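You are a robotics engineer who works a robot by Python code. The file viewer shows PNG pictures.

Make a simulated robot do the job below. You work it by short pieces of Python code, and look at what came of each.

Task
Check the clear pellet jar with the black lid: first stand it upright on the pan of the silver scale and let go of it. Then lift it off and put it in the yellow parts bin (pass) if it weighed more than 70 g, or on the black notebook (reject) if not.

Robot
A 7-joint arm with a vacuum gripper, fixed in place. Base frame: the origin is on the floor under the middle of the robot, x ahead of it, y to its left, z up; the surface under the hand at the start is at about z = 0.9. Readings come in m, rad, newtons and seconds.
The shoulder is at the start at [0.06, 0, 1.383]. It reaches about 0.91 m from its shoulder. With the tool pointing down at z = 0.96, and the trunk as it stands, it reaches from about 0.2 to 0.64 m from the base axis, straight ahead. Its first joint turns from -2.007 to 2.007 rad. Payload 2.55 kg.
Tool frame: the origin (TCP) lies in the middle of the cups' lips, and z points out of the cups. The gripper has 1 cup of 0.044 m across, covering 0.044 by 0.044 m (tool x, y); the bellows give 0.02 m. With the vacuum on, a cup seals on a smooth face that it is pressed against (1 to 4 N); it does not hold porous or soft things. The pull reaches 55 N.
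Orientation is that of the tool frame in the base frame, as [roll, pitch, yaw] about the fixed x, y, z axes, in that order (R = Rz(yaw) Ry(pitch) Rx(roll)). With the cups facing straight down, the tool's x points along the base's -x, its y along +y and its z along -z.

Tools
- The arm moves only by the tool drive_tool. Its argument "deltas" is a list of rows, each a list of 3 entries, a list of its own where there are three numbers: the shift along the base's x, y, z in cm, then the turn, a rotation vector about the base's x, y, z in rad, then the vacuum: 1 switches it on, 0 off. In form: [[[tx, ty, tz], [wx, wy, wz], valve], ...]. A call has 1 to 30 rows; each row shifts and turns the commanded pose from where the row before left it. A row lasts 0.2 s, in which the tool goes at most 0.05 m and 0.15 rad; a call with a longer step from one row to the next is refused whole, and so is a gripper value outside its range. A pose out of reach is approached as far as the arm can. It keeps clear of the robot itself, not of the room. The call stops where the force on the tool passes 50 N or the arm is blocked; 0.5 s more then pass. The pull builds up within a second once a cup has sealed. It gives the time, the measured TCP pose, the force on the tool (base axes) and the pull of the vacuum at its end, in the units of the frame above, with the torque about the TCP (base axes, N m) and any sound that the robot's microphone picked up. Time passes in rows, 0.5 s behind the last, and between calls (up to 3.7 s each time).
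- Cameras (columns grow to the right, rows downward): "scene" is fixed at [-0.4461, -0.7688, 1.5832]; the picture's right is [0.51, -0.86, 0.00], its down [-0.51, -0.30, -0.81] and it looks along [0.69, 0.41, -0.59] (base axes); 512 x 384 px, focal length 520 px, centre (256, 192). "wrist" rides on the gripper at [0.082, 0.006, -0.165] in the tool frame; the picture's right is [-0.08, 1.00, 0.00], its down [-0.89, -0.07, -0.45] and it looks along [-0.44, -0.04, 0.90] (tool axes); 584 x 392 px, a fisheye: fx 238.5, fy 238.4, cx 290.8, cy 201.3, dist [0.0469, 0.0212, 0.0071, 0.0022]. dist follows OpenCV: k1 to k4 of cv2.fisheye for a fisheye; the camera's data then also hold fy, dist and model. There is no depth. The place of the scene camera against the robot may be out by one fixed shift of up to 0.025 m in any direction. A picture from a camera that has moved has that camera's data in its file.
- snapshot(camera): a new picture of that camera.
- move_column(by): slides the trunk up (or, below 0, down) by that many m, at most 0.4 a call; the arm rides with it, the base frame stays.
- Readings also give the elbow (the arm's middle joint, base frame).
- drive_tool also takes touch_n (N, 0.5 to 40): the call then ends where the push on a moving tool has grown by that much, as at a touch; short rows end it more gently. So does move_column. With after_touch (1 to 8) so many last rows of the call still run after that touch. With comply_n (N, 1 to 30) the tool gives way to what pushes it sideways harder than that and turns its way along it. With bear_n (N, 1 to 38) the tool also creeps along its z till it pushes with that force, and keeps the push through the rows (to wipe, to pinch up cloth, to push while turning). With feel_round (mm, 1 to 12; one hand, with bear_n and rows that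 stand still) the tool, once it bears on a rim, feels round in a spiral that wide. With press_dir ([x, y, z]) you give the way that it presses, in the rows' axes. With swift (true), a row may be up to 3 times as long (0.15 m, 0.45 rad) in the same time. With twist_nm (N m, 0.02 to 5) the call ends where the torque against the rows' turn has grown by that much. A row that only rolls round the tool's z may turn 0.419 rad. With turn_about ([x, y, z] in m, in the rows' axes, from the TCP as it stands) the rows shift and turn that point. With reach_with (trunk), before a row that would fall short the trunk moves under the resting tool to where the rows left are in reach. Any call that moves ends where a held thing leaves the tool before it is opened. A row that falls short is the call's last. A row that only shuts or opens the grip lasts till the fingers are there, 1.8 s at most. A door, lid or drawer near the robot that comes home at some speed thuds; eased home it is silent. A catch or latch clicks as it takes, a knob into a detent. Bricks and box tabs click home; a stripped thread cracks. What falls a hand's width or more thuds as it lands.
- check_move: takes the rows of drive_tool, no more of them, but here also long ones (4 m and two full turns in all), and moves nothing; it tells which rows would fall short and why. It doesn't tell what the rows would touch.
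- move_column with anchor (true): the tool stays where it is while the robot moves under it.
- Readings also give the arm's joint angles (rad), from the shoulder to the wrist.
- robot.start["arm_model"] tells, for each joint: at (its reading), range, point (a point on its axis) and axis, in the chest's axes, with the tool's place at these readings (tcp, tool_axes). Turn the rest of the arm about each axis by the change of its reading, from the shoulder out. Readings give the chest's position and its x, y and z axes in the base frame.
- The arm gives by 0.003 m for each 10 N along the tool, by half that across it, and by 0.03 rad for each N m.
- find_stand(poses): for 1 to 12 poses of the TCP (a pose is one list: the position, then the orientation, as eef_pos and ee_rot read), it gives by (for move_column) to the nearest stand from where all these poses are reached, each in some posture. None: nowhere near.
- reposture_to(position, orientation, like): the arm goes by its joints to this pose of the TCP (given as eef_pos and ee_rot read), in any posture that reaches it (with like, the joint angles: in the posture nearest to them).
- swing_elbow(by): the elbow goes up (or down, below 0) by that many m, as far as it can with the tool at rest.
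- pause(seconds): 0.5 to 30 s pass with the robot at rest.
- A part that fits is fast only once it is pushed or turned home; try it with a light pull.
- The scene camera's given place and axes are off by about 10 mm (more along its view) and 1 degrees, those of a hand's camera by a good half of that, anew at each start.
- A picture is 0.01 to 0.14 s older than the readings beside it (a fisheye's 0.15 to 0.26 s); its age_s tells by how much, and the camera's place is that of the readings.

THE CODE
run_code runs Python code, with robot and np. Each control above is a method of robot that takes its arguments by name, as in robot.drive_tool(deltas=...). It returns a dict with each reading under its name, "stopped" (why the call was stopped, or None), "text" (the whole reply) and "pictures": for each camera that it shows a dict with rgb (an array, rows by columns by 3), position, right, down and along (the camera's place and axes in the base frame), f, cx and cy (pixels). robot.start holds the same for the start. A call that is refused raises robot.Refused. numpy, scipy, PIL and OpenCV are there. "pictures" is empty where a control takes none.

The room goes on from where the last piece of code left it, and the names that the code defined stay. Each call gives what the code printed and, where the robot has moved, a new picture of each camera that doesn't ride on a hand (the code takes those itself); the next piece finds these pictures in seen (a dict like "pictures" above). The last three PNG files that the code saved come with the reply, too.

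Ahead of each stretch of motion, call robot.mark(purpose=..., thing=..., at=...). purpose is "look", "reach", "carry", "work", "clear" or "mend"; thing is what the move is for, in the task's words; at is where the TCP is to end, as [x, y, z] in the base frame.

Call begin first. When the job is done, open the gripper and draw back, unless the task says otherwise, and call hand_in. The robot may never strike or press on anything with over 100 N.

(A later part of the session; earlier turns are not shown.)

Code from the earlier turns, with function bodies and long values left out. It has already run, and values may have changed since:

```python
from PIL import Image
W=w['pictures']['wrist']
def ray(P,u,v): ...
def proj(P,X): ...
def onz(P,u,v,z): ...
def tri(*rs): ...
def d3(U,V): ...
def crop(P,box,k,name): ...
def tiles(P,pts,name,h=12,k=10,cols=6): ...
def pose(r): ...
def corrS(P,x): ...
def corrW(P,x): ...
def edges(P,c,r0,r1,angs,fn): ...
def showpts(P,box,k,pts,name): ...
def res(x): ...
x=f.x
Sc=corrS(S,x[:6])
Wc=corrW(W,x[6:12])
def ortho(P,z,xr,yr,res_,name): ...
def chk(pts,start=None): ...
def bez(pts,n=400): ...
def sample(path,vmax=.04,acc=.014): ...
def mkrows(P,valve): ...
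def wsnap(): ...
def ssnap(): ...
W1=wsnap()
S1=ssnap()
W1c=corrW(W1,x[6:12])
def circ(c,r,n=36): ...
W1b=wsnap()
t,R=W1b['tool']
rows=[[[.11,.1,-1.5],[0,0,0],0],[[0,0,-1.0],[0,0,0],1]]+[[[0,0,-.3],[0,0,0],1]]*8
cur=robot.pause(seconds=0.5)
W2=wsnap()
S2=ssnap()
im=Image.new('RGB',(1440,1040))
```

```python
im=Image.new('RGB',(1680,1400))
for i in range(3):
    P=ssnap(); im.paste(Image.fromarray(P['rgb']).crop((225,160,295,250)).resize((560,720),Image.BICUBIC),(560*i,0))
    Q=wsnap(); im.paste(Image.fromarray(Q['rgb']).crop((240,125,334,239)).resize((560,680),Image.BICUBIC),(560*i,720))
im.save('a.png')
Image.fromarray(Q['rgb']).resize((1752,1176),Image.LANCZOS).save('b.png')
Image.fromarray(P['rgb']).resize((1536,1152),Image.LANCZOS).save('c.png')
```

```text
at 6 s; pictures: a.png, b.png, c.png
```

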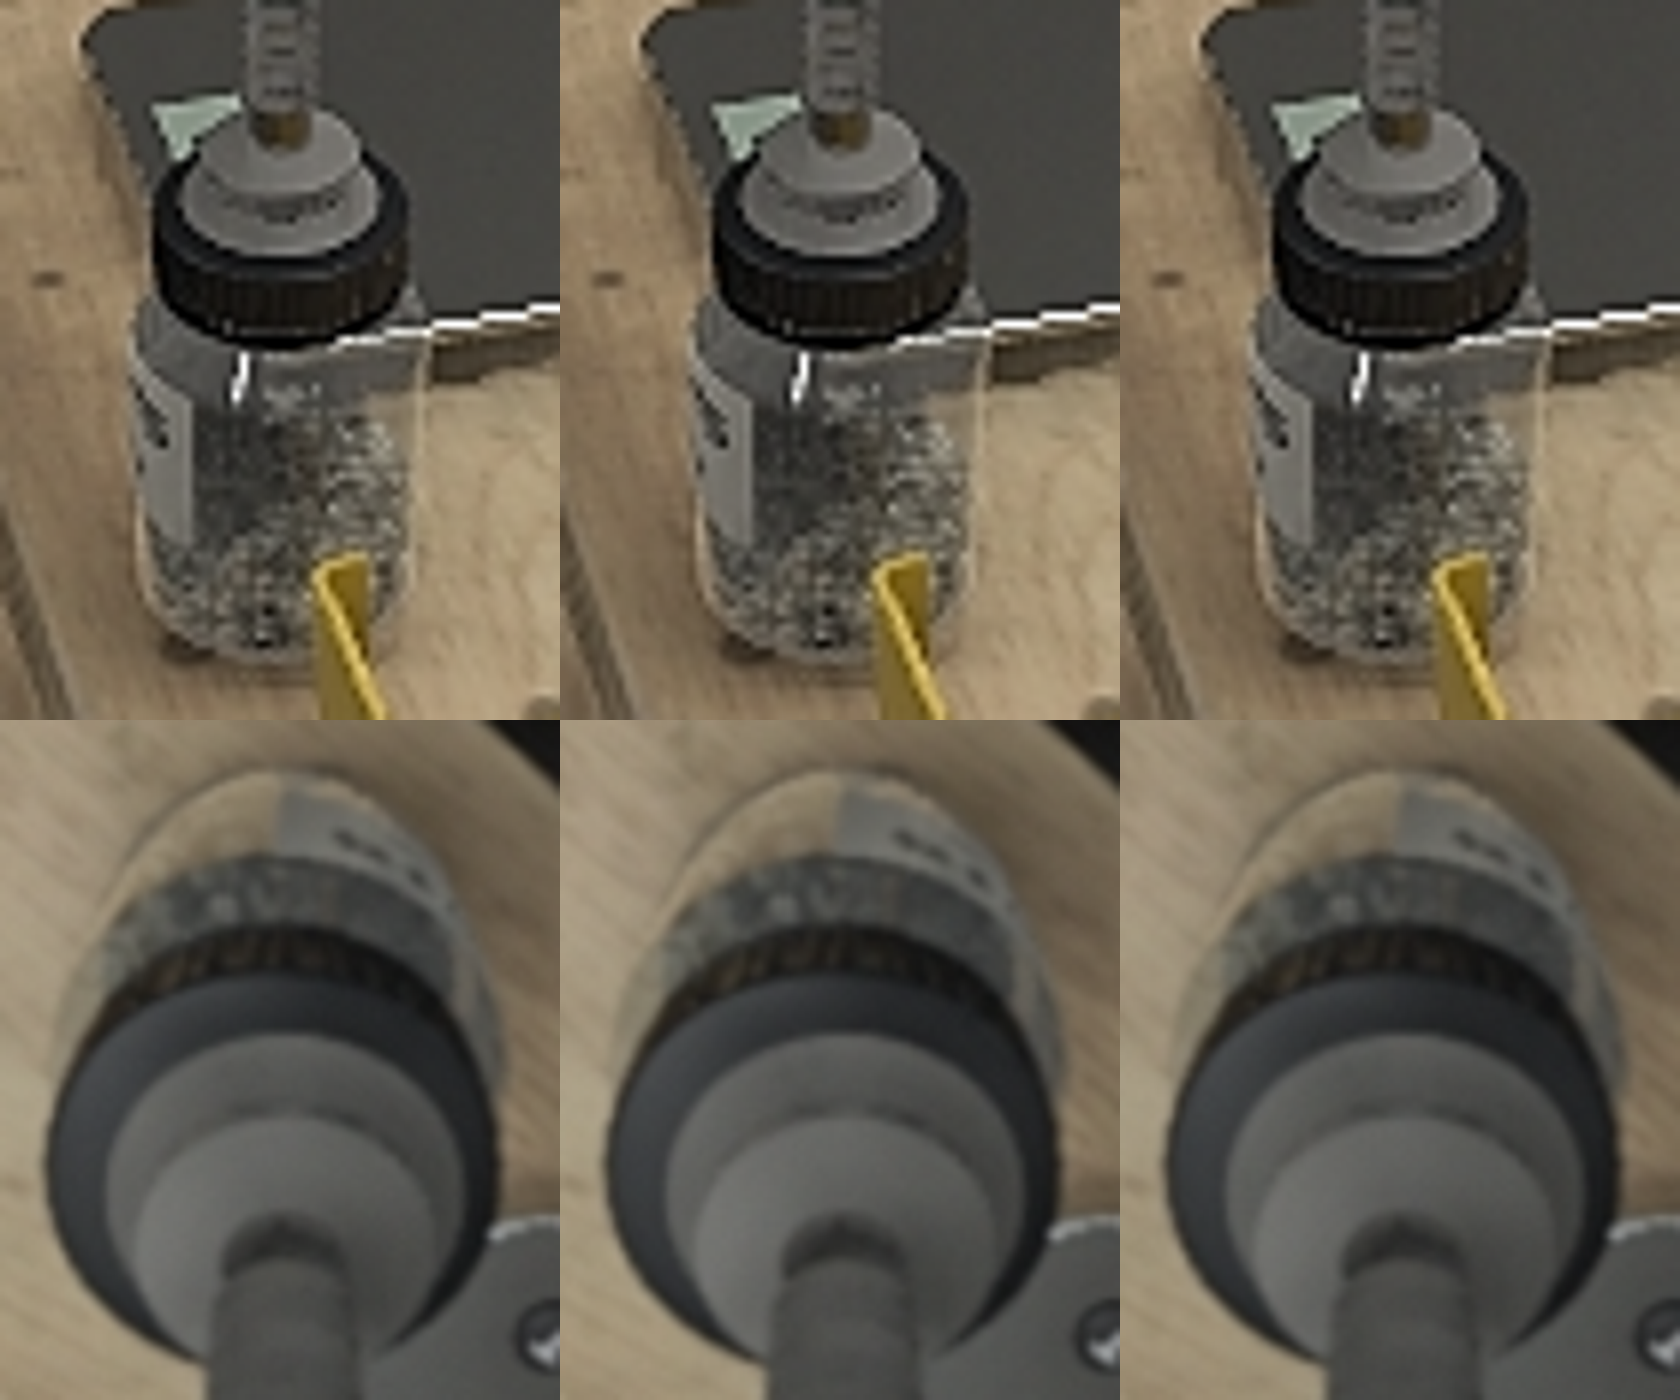

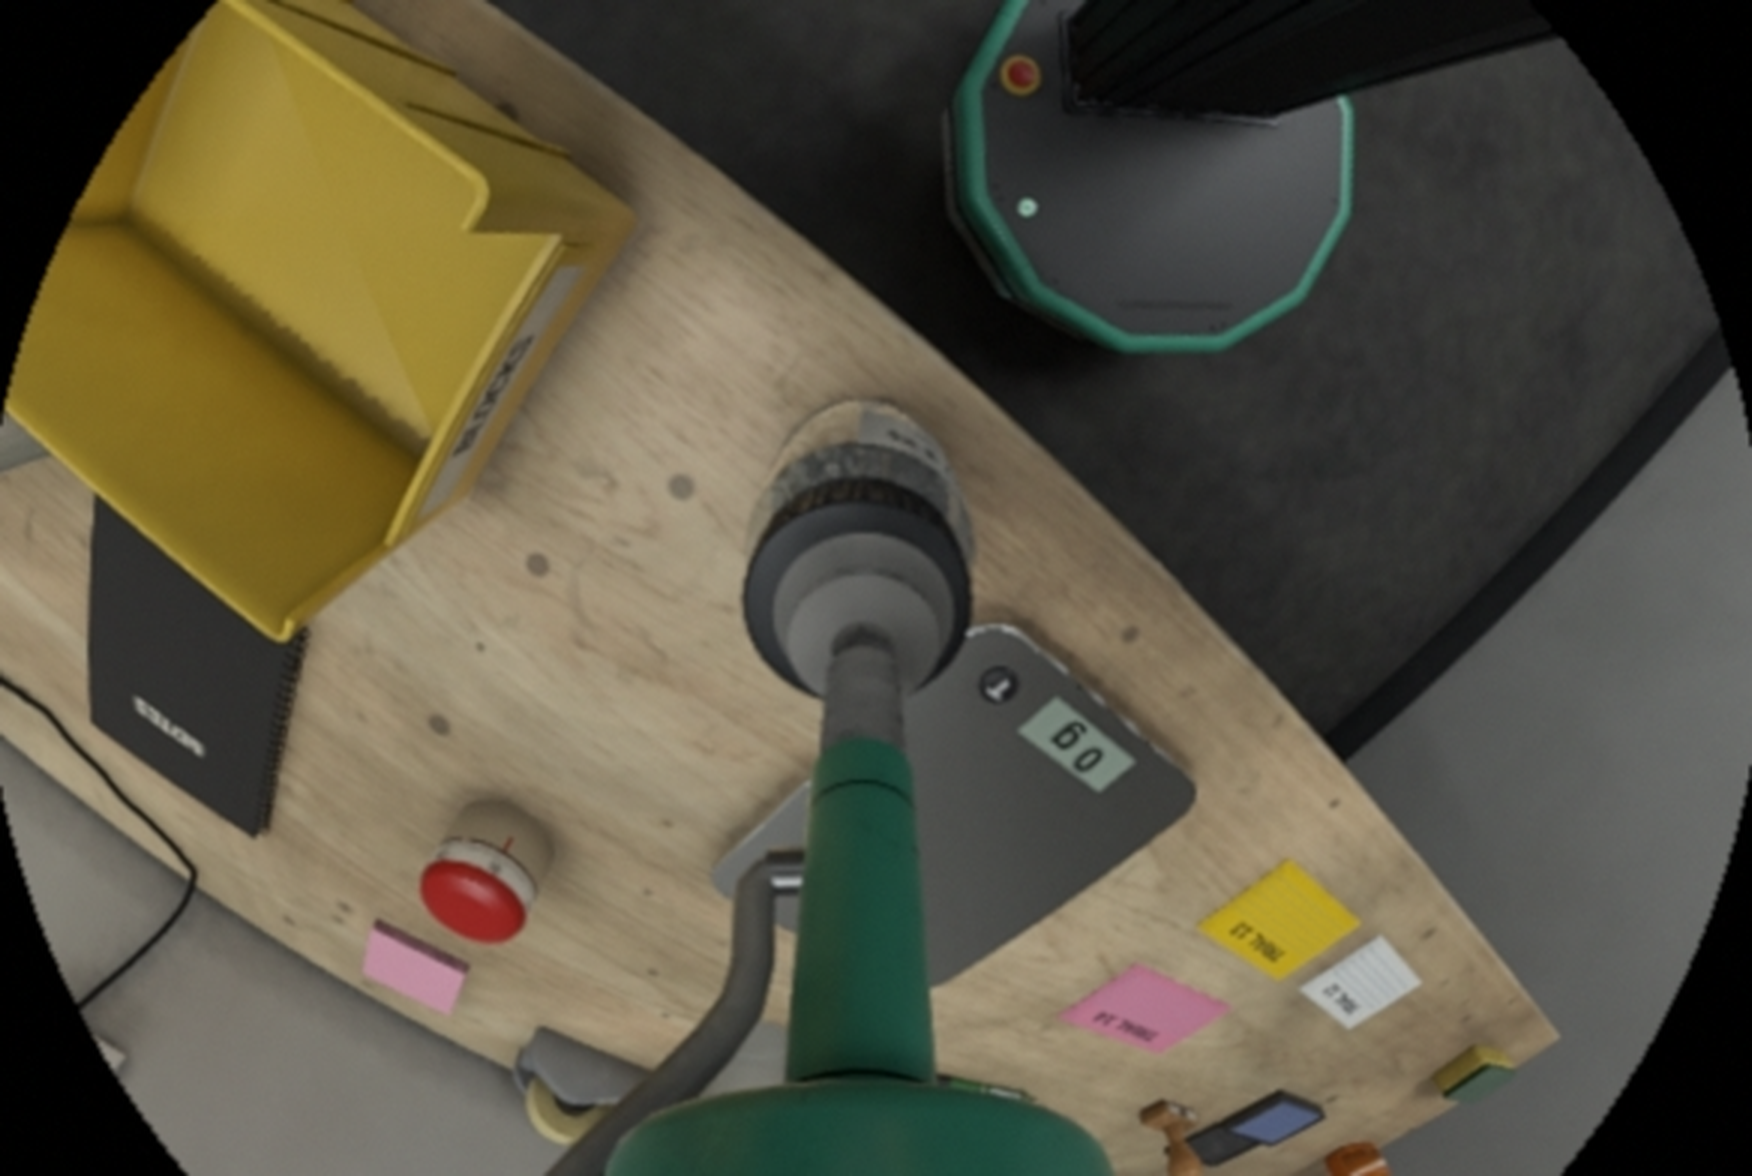

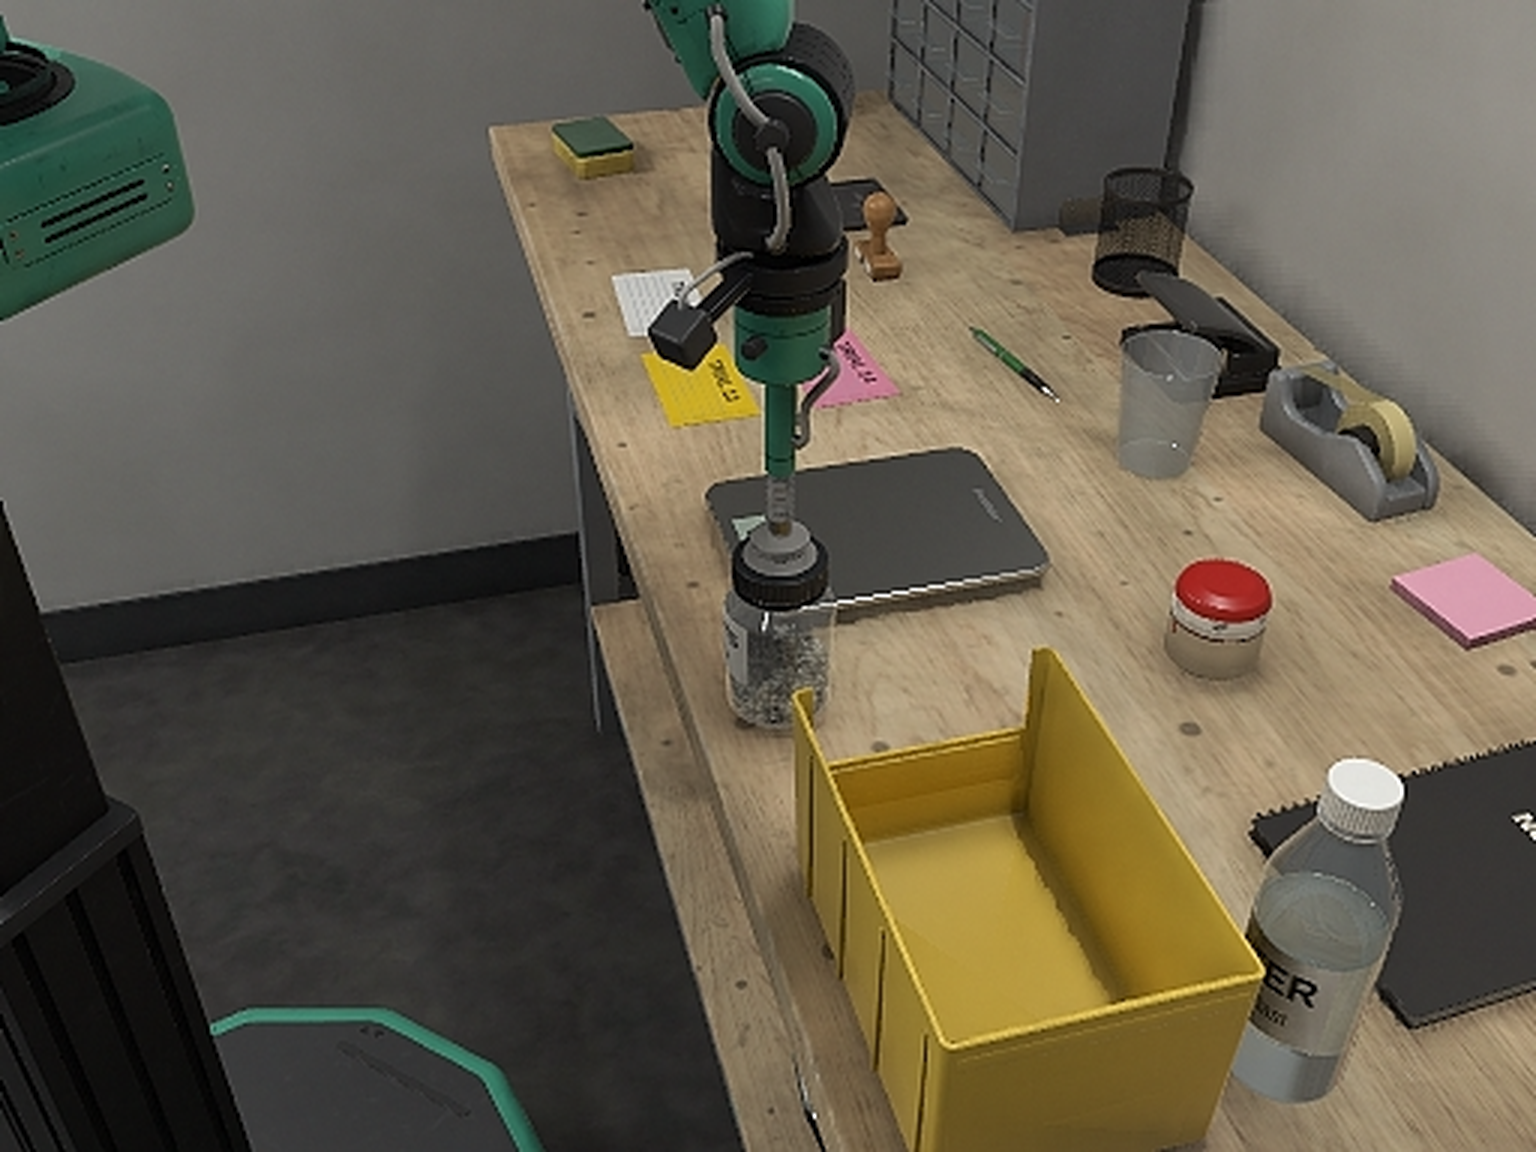

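```python
robot.mark(purpose='carry',thing='clear pellet jar onto the pan of the silver scale',at=[.430,-.394,1.031])
p=np.array(cur['eef_pos'])
rows=mkrows(sample(bez([p,p+[0,0,.08],[.430,-.394,1.10],[.430,-.394,1.046]]),.035,.012),1)
cur=robot.drive_tool(deltas=rows); print(cur['text'])
W3=wsnap(); S3=ssnap()
Image.fromarray(W3['rgb']).resize((1752,1176),Image.LANCZOS).save('a.png'); crop(S3,(220,90,370,260),7,'b.png')
```

```text
clock: 8.0
eef_pos: [0.4308, -0.3929, 1.0453]
ee_rot: [3.14, 0.002, 3.141]
ft_force: [3.5, 3.9, 0.6]
wrist_torque: [0.02, -0.02, 0.01]
pull: 54.1
joint angles: [0.819, 0.997, 0.101, 1.223, 0.003, 0.822, -0.82]
elbow: [0.2568, -0.2091, 1.505]
joints allow a turn about the tool's z of: [3.84, -2.094]
trunk travel left (down, up): [-0.935, 0.055]
chest position: [-0.0015, 0.0022, 1.3837]
chest axes: [[1.0, 0.0, 0.0009], [0.0, 1.0, -0.0019], [-0.0009, 0.0019, 1.0]]
at 8 s; pictures: scene, a.png, b.png
```

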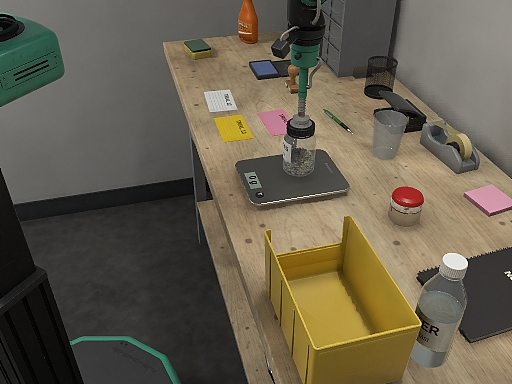

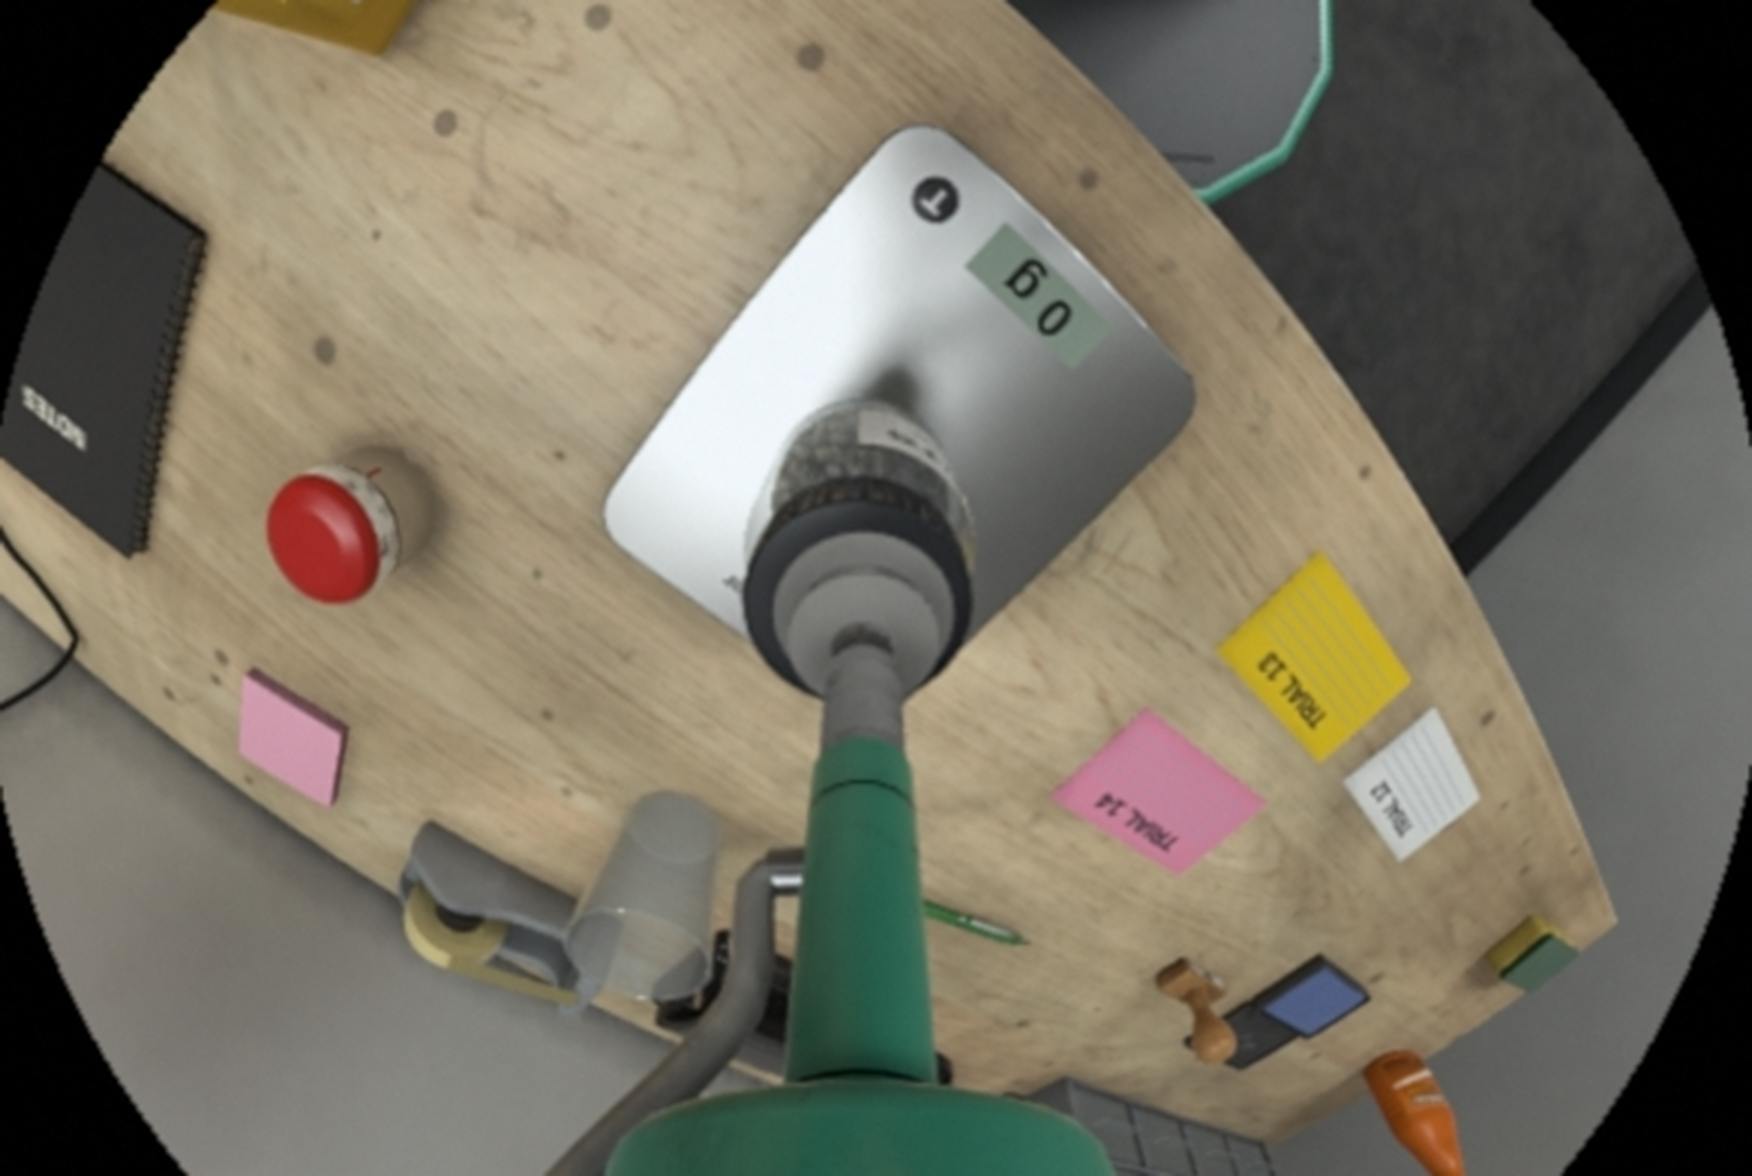

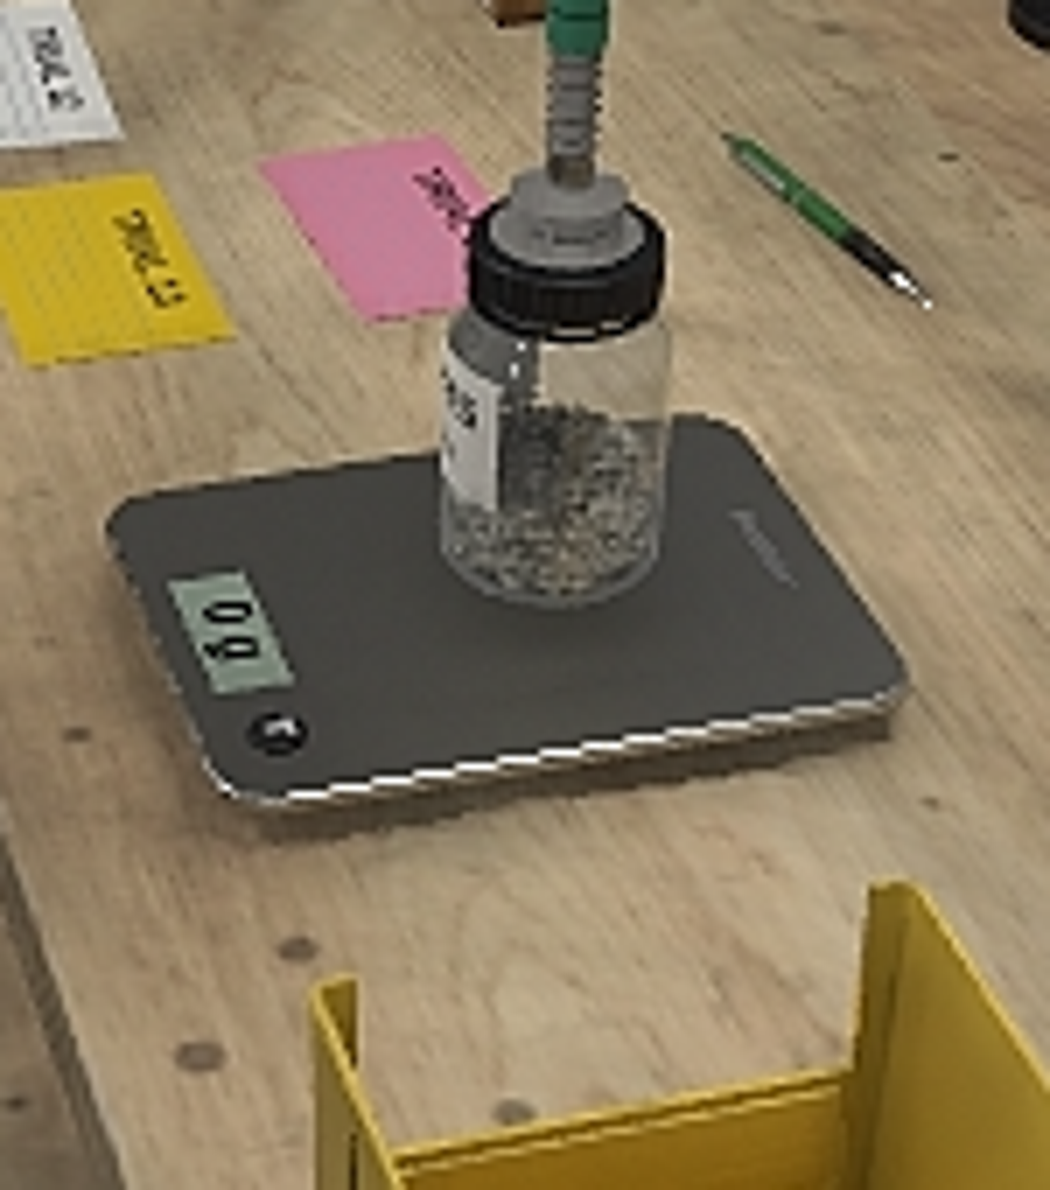

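```python
rows=[[[0,0,-.4],[0,0,0],1]]*2+[[[0,0,-.15],[0,0,0],1]]*9
cur=robot.drive_tool(deltas=rows,touch_n=2.5); print(cur['text'])
W4=wsnap(); S4=ssnap()
crop(W4,(190,20,410,260),5,'a.png'); crop(S4,(220,90,370,260),7,'b.png')
```

```text
clock: 10.4
eef_pos: [0.4296, -0.3916, 1.0302]
ee_rot: [3.14, 0.001, 3.141]
ft_force: [4.8, 3.8, 2.0]
wrist_torque: [0.0, -0.03, 0.0]
pull: 55.2
joint angles: [0.817, 1.028, 0.112, 1.208, 0.002, 0.798, -0.819]
elbow: [0.2615, -0.2146, 1.4981]
joints allow a turn about the tool's z of: [3.84, -2.094]
trunk travel left (down, up): [-0.935, 0.055]
chest position: [-0.0015, 0.0022, 1.3837]
chest axes: [[1.0, 0.0, 0.0009], [0.0, 1.0, -0.0019], [-0.0009, 0.0019, 1.0]]
stopped in row 10: the force on the tool changed by as much as was asked; the commanded pose now lies on the row's line, as far along as the tool got
at 10 s; pictures: scene, a.png, b.png
```

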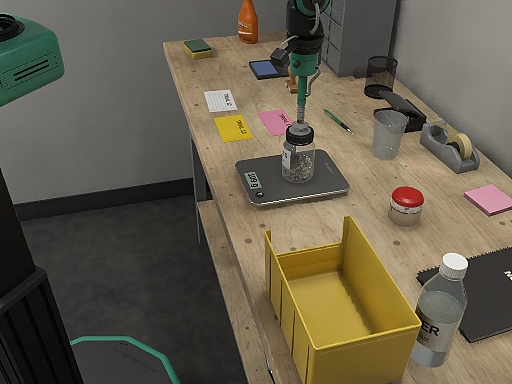

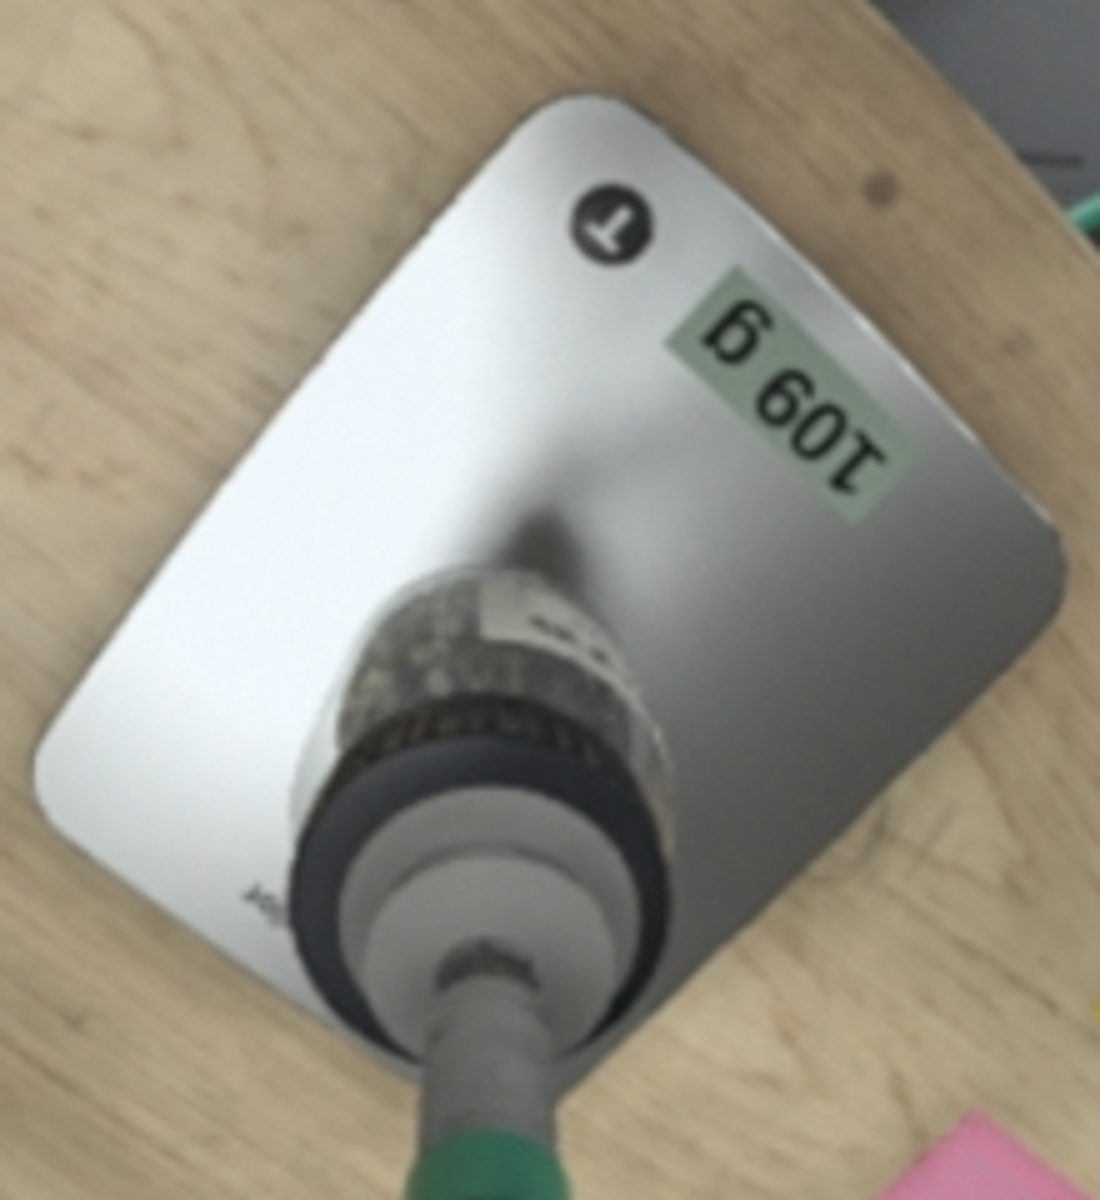

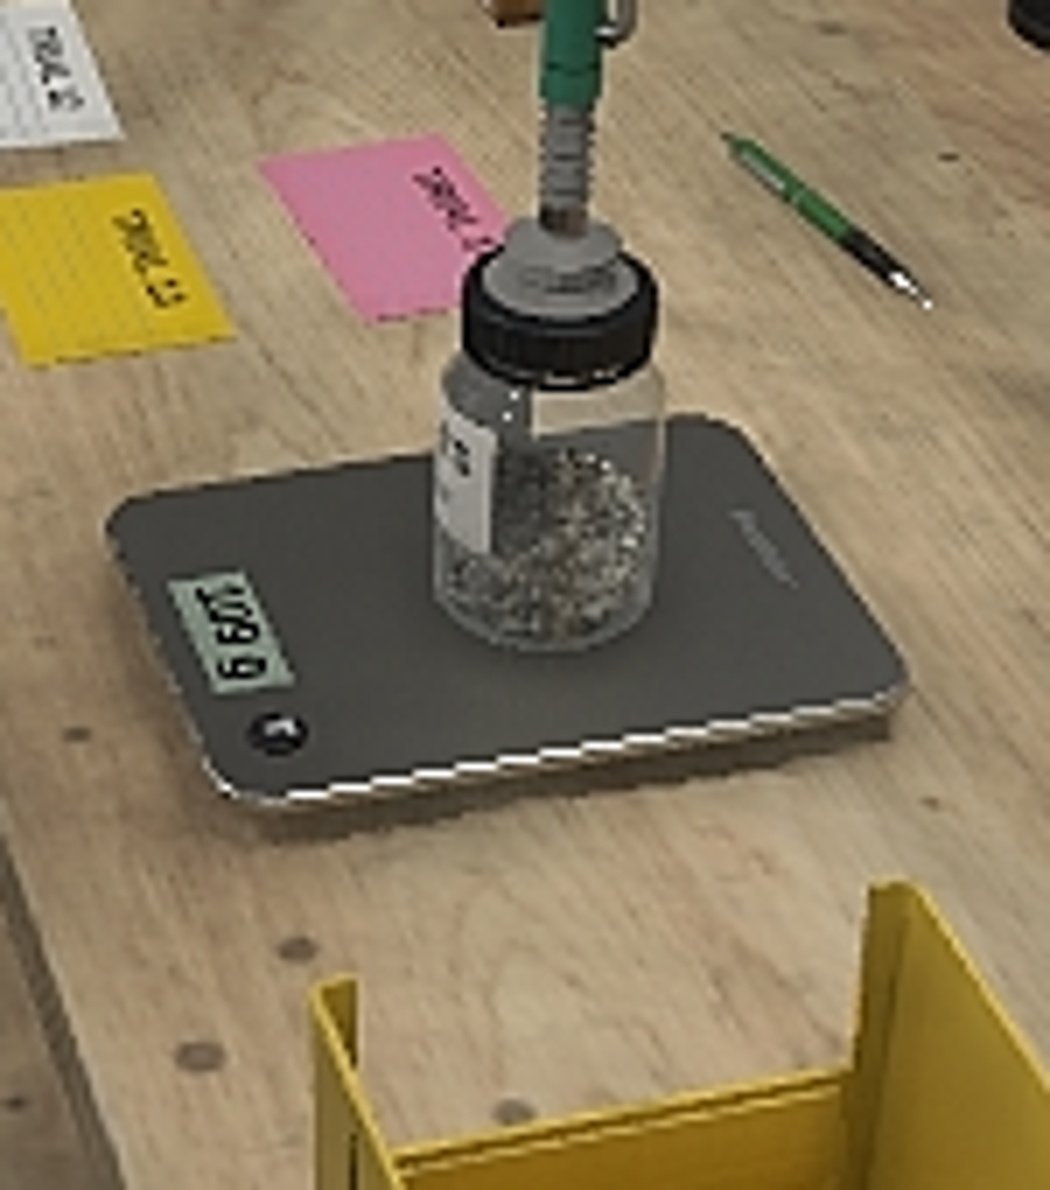

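```python
robot.mark(purpose='clear',thing='let go of the jar on the silver scale',at=[.430,-.393,1.062])
rows=[[[0,0,0],[0,0,0],0]]*3+[[[0,0,d],[0,0,0],0] for d in (.5,1.0,1.3,.8)]
cur=robot.drive_tool(deltas=rows); print(cur['text'])
Wa=wsnap()
cur=robot.pause(seconds=1.5); print(cur['text'])
W5=wsnap(); S5=ssnap()
im=Image.new('RGB',(1760,960))
for i,P in enumerate((Wa,W5)): im.paste(Image.fromarray(P['rgb']).crop((190,20,410,260)).resize((880,960),Image.BICUBIC).rotate(180),(880*i,0))
im.save('a.png'); crop(S5,(220,90,370,260),7,'b.png')
```

```text
clock: 12.6
eef_pos: [0.4318, -0.3954, 1.0659]
ee_rot: [3.14, 0.001, 3.141]
ft_force: [-0.8, 0.4, 0.2]
wrist_torque: [0.02, -0.01, -0.01]
pull: 0.1
joint angles: [0.819, 0.948, 0.103, 1.25, 0.002, 0.843, -0.819]
elbow: [0.2514, -0.2034, 1.5212]
joints allow a turn about the tool's z of: [3.84, -2.094]
trunk travel left (down, up): [-0.935, 0.055]
chest position: [0.001, 0.0004, 1.3835]
chest axes: [[1.0, 0.0, -0.0007], [0.0, 1.0, 0.0005], [0.0007, -0.0005, 1.0]]
clock: 14.1
eef_pos: [0.4316, -0.3951, 1.065]
ee_rot: [3.14, 0.001, 3.141]
ft_force: [0.1, 0.3, -0.6]
mean force: [-0.1, -0.18, 0.17]
wrist_torque: [-0.01, 0.01, -0.05]
pull: 0.1
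joint angles: [0.817, 0.949, 0.101, 1.246, 0.002, 0.845, -0.819]
elbow: [0.2539, -0.2085, 1.52]
trunk travel left (down, up): [-0.935, 0.055]
chest position: [0.0012, 0.0002, 1.3835]
chest axes: [[1.0, 0.0, -0.0009], [0.0, 1.0, 0.0006], [0.0009, -0.0006, 1.0]]
at 14 s; pictures: scene, a.png, b.png
```

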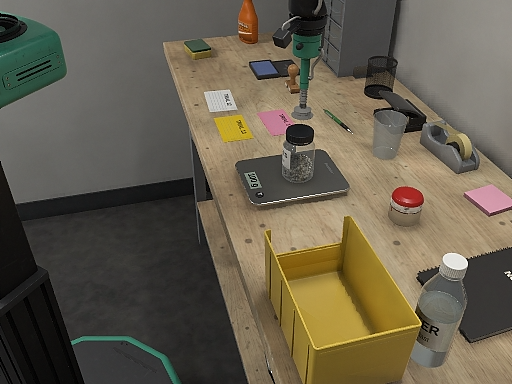

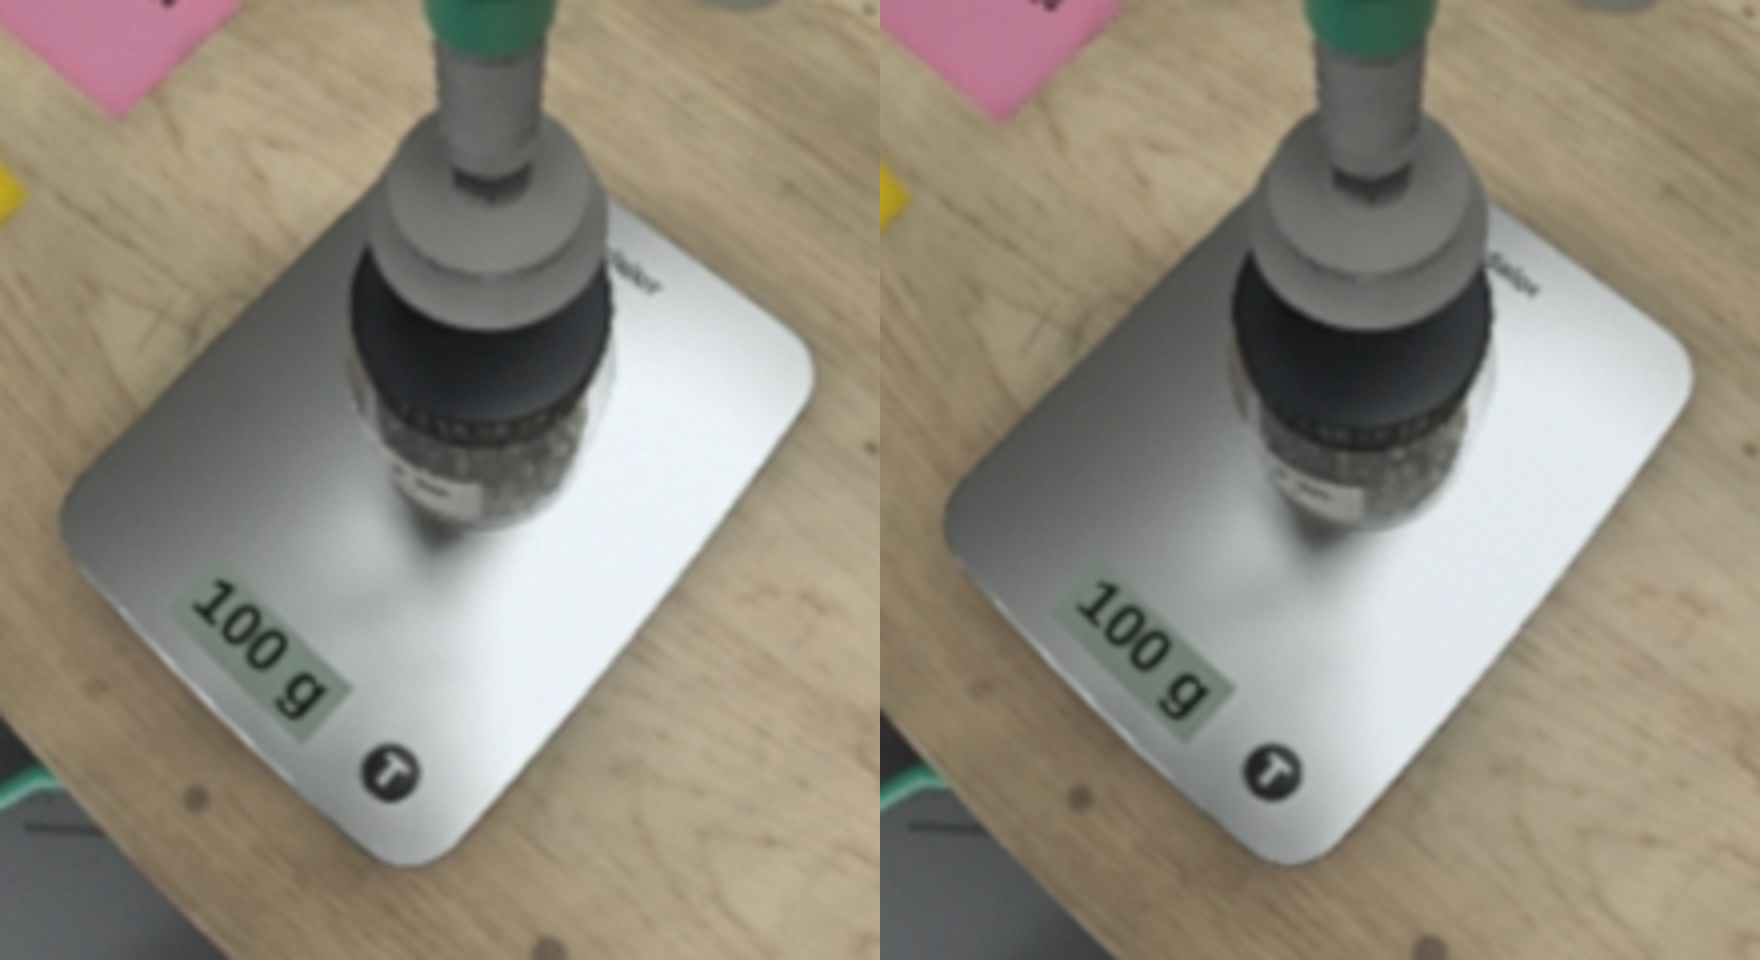

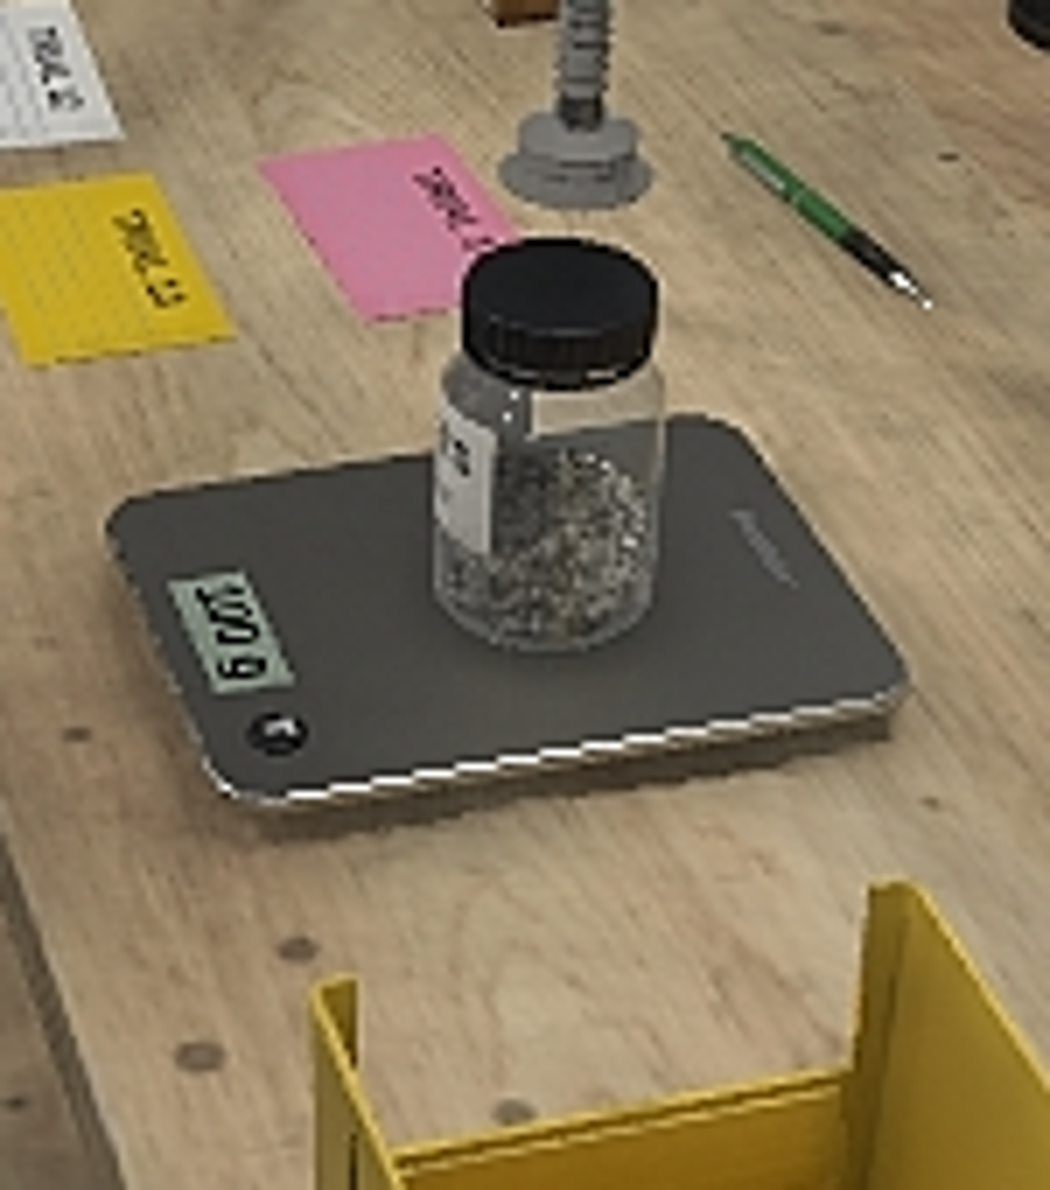

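```python
W2c=corrW(W2,x[6:12])
def d8(U,V): return 30+(U+.5)/8-.5,(V+.5)/8-.5
def d7(U,V): return 250+(U+.5)/7-.5,200+(V+.5)/7-.5
F={'flange_n':((943,486),(528,230),(464,228),(143,205)),'flange_f':((692,970),(349,586),(293,621),(661,118)),
   'lip_n':((1052,510),(598,239),(558,238),None),'lip_f':((830,927),(432,520),(388,542),(640,300)),
   'foot_n':((1183,490),(663,215),(636,212),None),'floor_bf':((425,505),(176,216),(130,217),None)}
G={}
for n,(a,b,c,d) in F.items():
    rs=[ray(Wc,*d8(*a)),ray(W1c,*d3(*b)),ray(W2c,*d3(*c))]+([ray(Sc,*d7(*d))] if d else [])
    G[n],e=tri(*rs); print(n,G[n],np.round(e,4))
C=(G['flange_n']+G['flange_f'])[:2]/2; v=(G['flange_f']-G['flange_n'])[:2]; print('gap',np.linalg.norm(v)); v/=np.linalg.norm(v); u=np.array([v[1],-v[0]]); print(C,u,v)
def bp(a,b,z): return np.r_[C+a*u+b*v,z]
g=[.4296,-.3928,1.031]
for a,b in ((.058,-.010),(.062,-.010),(.066,-.010),(.060,-.006)):
    print(a,b,bp(a,b,1.0),np.linalg.norm(bp(a,b,0)[:2]-[.06,0]))
    print(chk([g,[.425,-.393,1.07],bp(-.07,-.01,1.10),bp(0,b,1.10),bp(.04,b,1.095),bp(a,b,1.07),bp(a,b,1.012),bp(a,b,1.06),bp(0,-.05,1.15)],cur['eef_pos']))
```

```text
flange_n [ 0.1302 -0.4882  1.0225] [0.0016 0.0007 0.0019 0.0012]
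flange_f [ 0.2203 -0.5787  1.0231] [0.0029 0.0019 0.0025 0.0022]
lip_n [ 0.1341 -0.4816  0.9889] [0.001  0.0009 0.0013]
lip_f [ 0.2186 -0.5799  0.9661] [0.003  0.0021 0.0021 0.0015]
foot_n [ 0.123  -0.4813  0.9163] [0.0007 0.0006 0.0012]
floor_bf [ 0.0588 -0.7481  0.8971] [0.0017 0.0005 0.0013]
gap 0.12768690448468925
[ 0.1753 -0.5335] [-0.7087 -0.7055] [ 0.7055 -0.7087]
0.058 -0.01 [ 0.1271 -0.5673  1.    ] 0.5712705748736439
every row is in reach
0.062 -0.01 [ 0.1243 -0.5701  1.    ] 0.5737489062650908
every row is in reach
0.066 -0.01 [ 0.1214 -0.573   1.    ] 0.5762443450172091
every row is in reach
0.06 -0.006 [ 0.1285 -0.5716  1.    ] 0.5756526409321618
every row is in reach
at 14 s; pictures: scene
```

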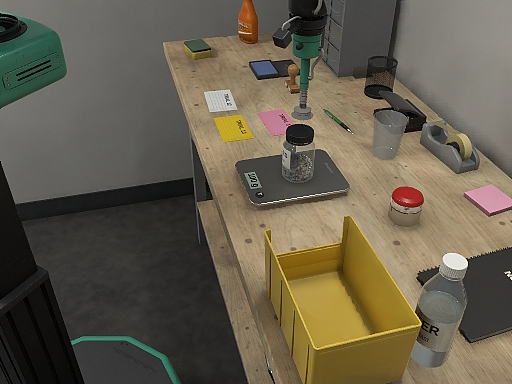

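```python
for p_ in ((640,298),(400,343),(185,386)):
    q=onz(Sc,*d7(*p_),.966); print('lip edge in bin frame',(q[:2]-C)@u,(q[:2]-C)@v)
robot.mark(purpose='reach',thing='clear pellet jar on the silver scale',at=[.4296,-.3928,1.030])
rows=[[[-.2,.22,-1.6],[0,0,0],0],[[0,0,-1.2],[0,0,0],0]]+[[[0,0,-.2],[0,0,0],1]]*7
cur=robot.drive_tool(deltas=rows,touch_n=3); print(cur['text'])
W6=wsnap(); S6=ssnap()
crop(W6,(190,20,410,260),4,'a.png'); crop(S6,(220,90,370,260),6,'b.png')
```

```text
lip edge in bin frame 0.0031601511667932684 0.06256225506644507
lip edge in bin frame 0.0030669541666336546 0.00017292458800209325
lip edge in bin frame 0.0038679096788598838 -0.05443461559314845
clock: 16.2
eef_pos: [0.4283, -0.3902, 1.0346]
ee_rot: [3.138, -0.001, -3.141]
ft_force: [2.3, 1.8, 1.2]
wrist_torque: [0.04, 0.0, -0.01]
pull: 54.8
joint angles: [0.817, 1.0, 0.122, 1.225, 0.003, 0.798, -0.82]
elbow: [0.258, -0.2095, 1.5037]
joints allow a turn about the tool's z of: [3.84, -2.094]
trunk travel left (down, up): [-0.935, 0.055]
chest position: [-0.0021, 0.002, 1.383]
chest axes: [[1.0, 0.0, 0.0008], [0.0, 1.0, -0.0014], [-0.0008, 0.0014, 1.0]]
stopped in row 4: the force on the tool changed by as much as was asked; the commanded pose now lies on the row's line, as far along as the tool got
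at 16 s; pictures: scene, a.png, b.png
```

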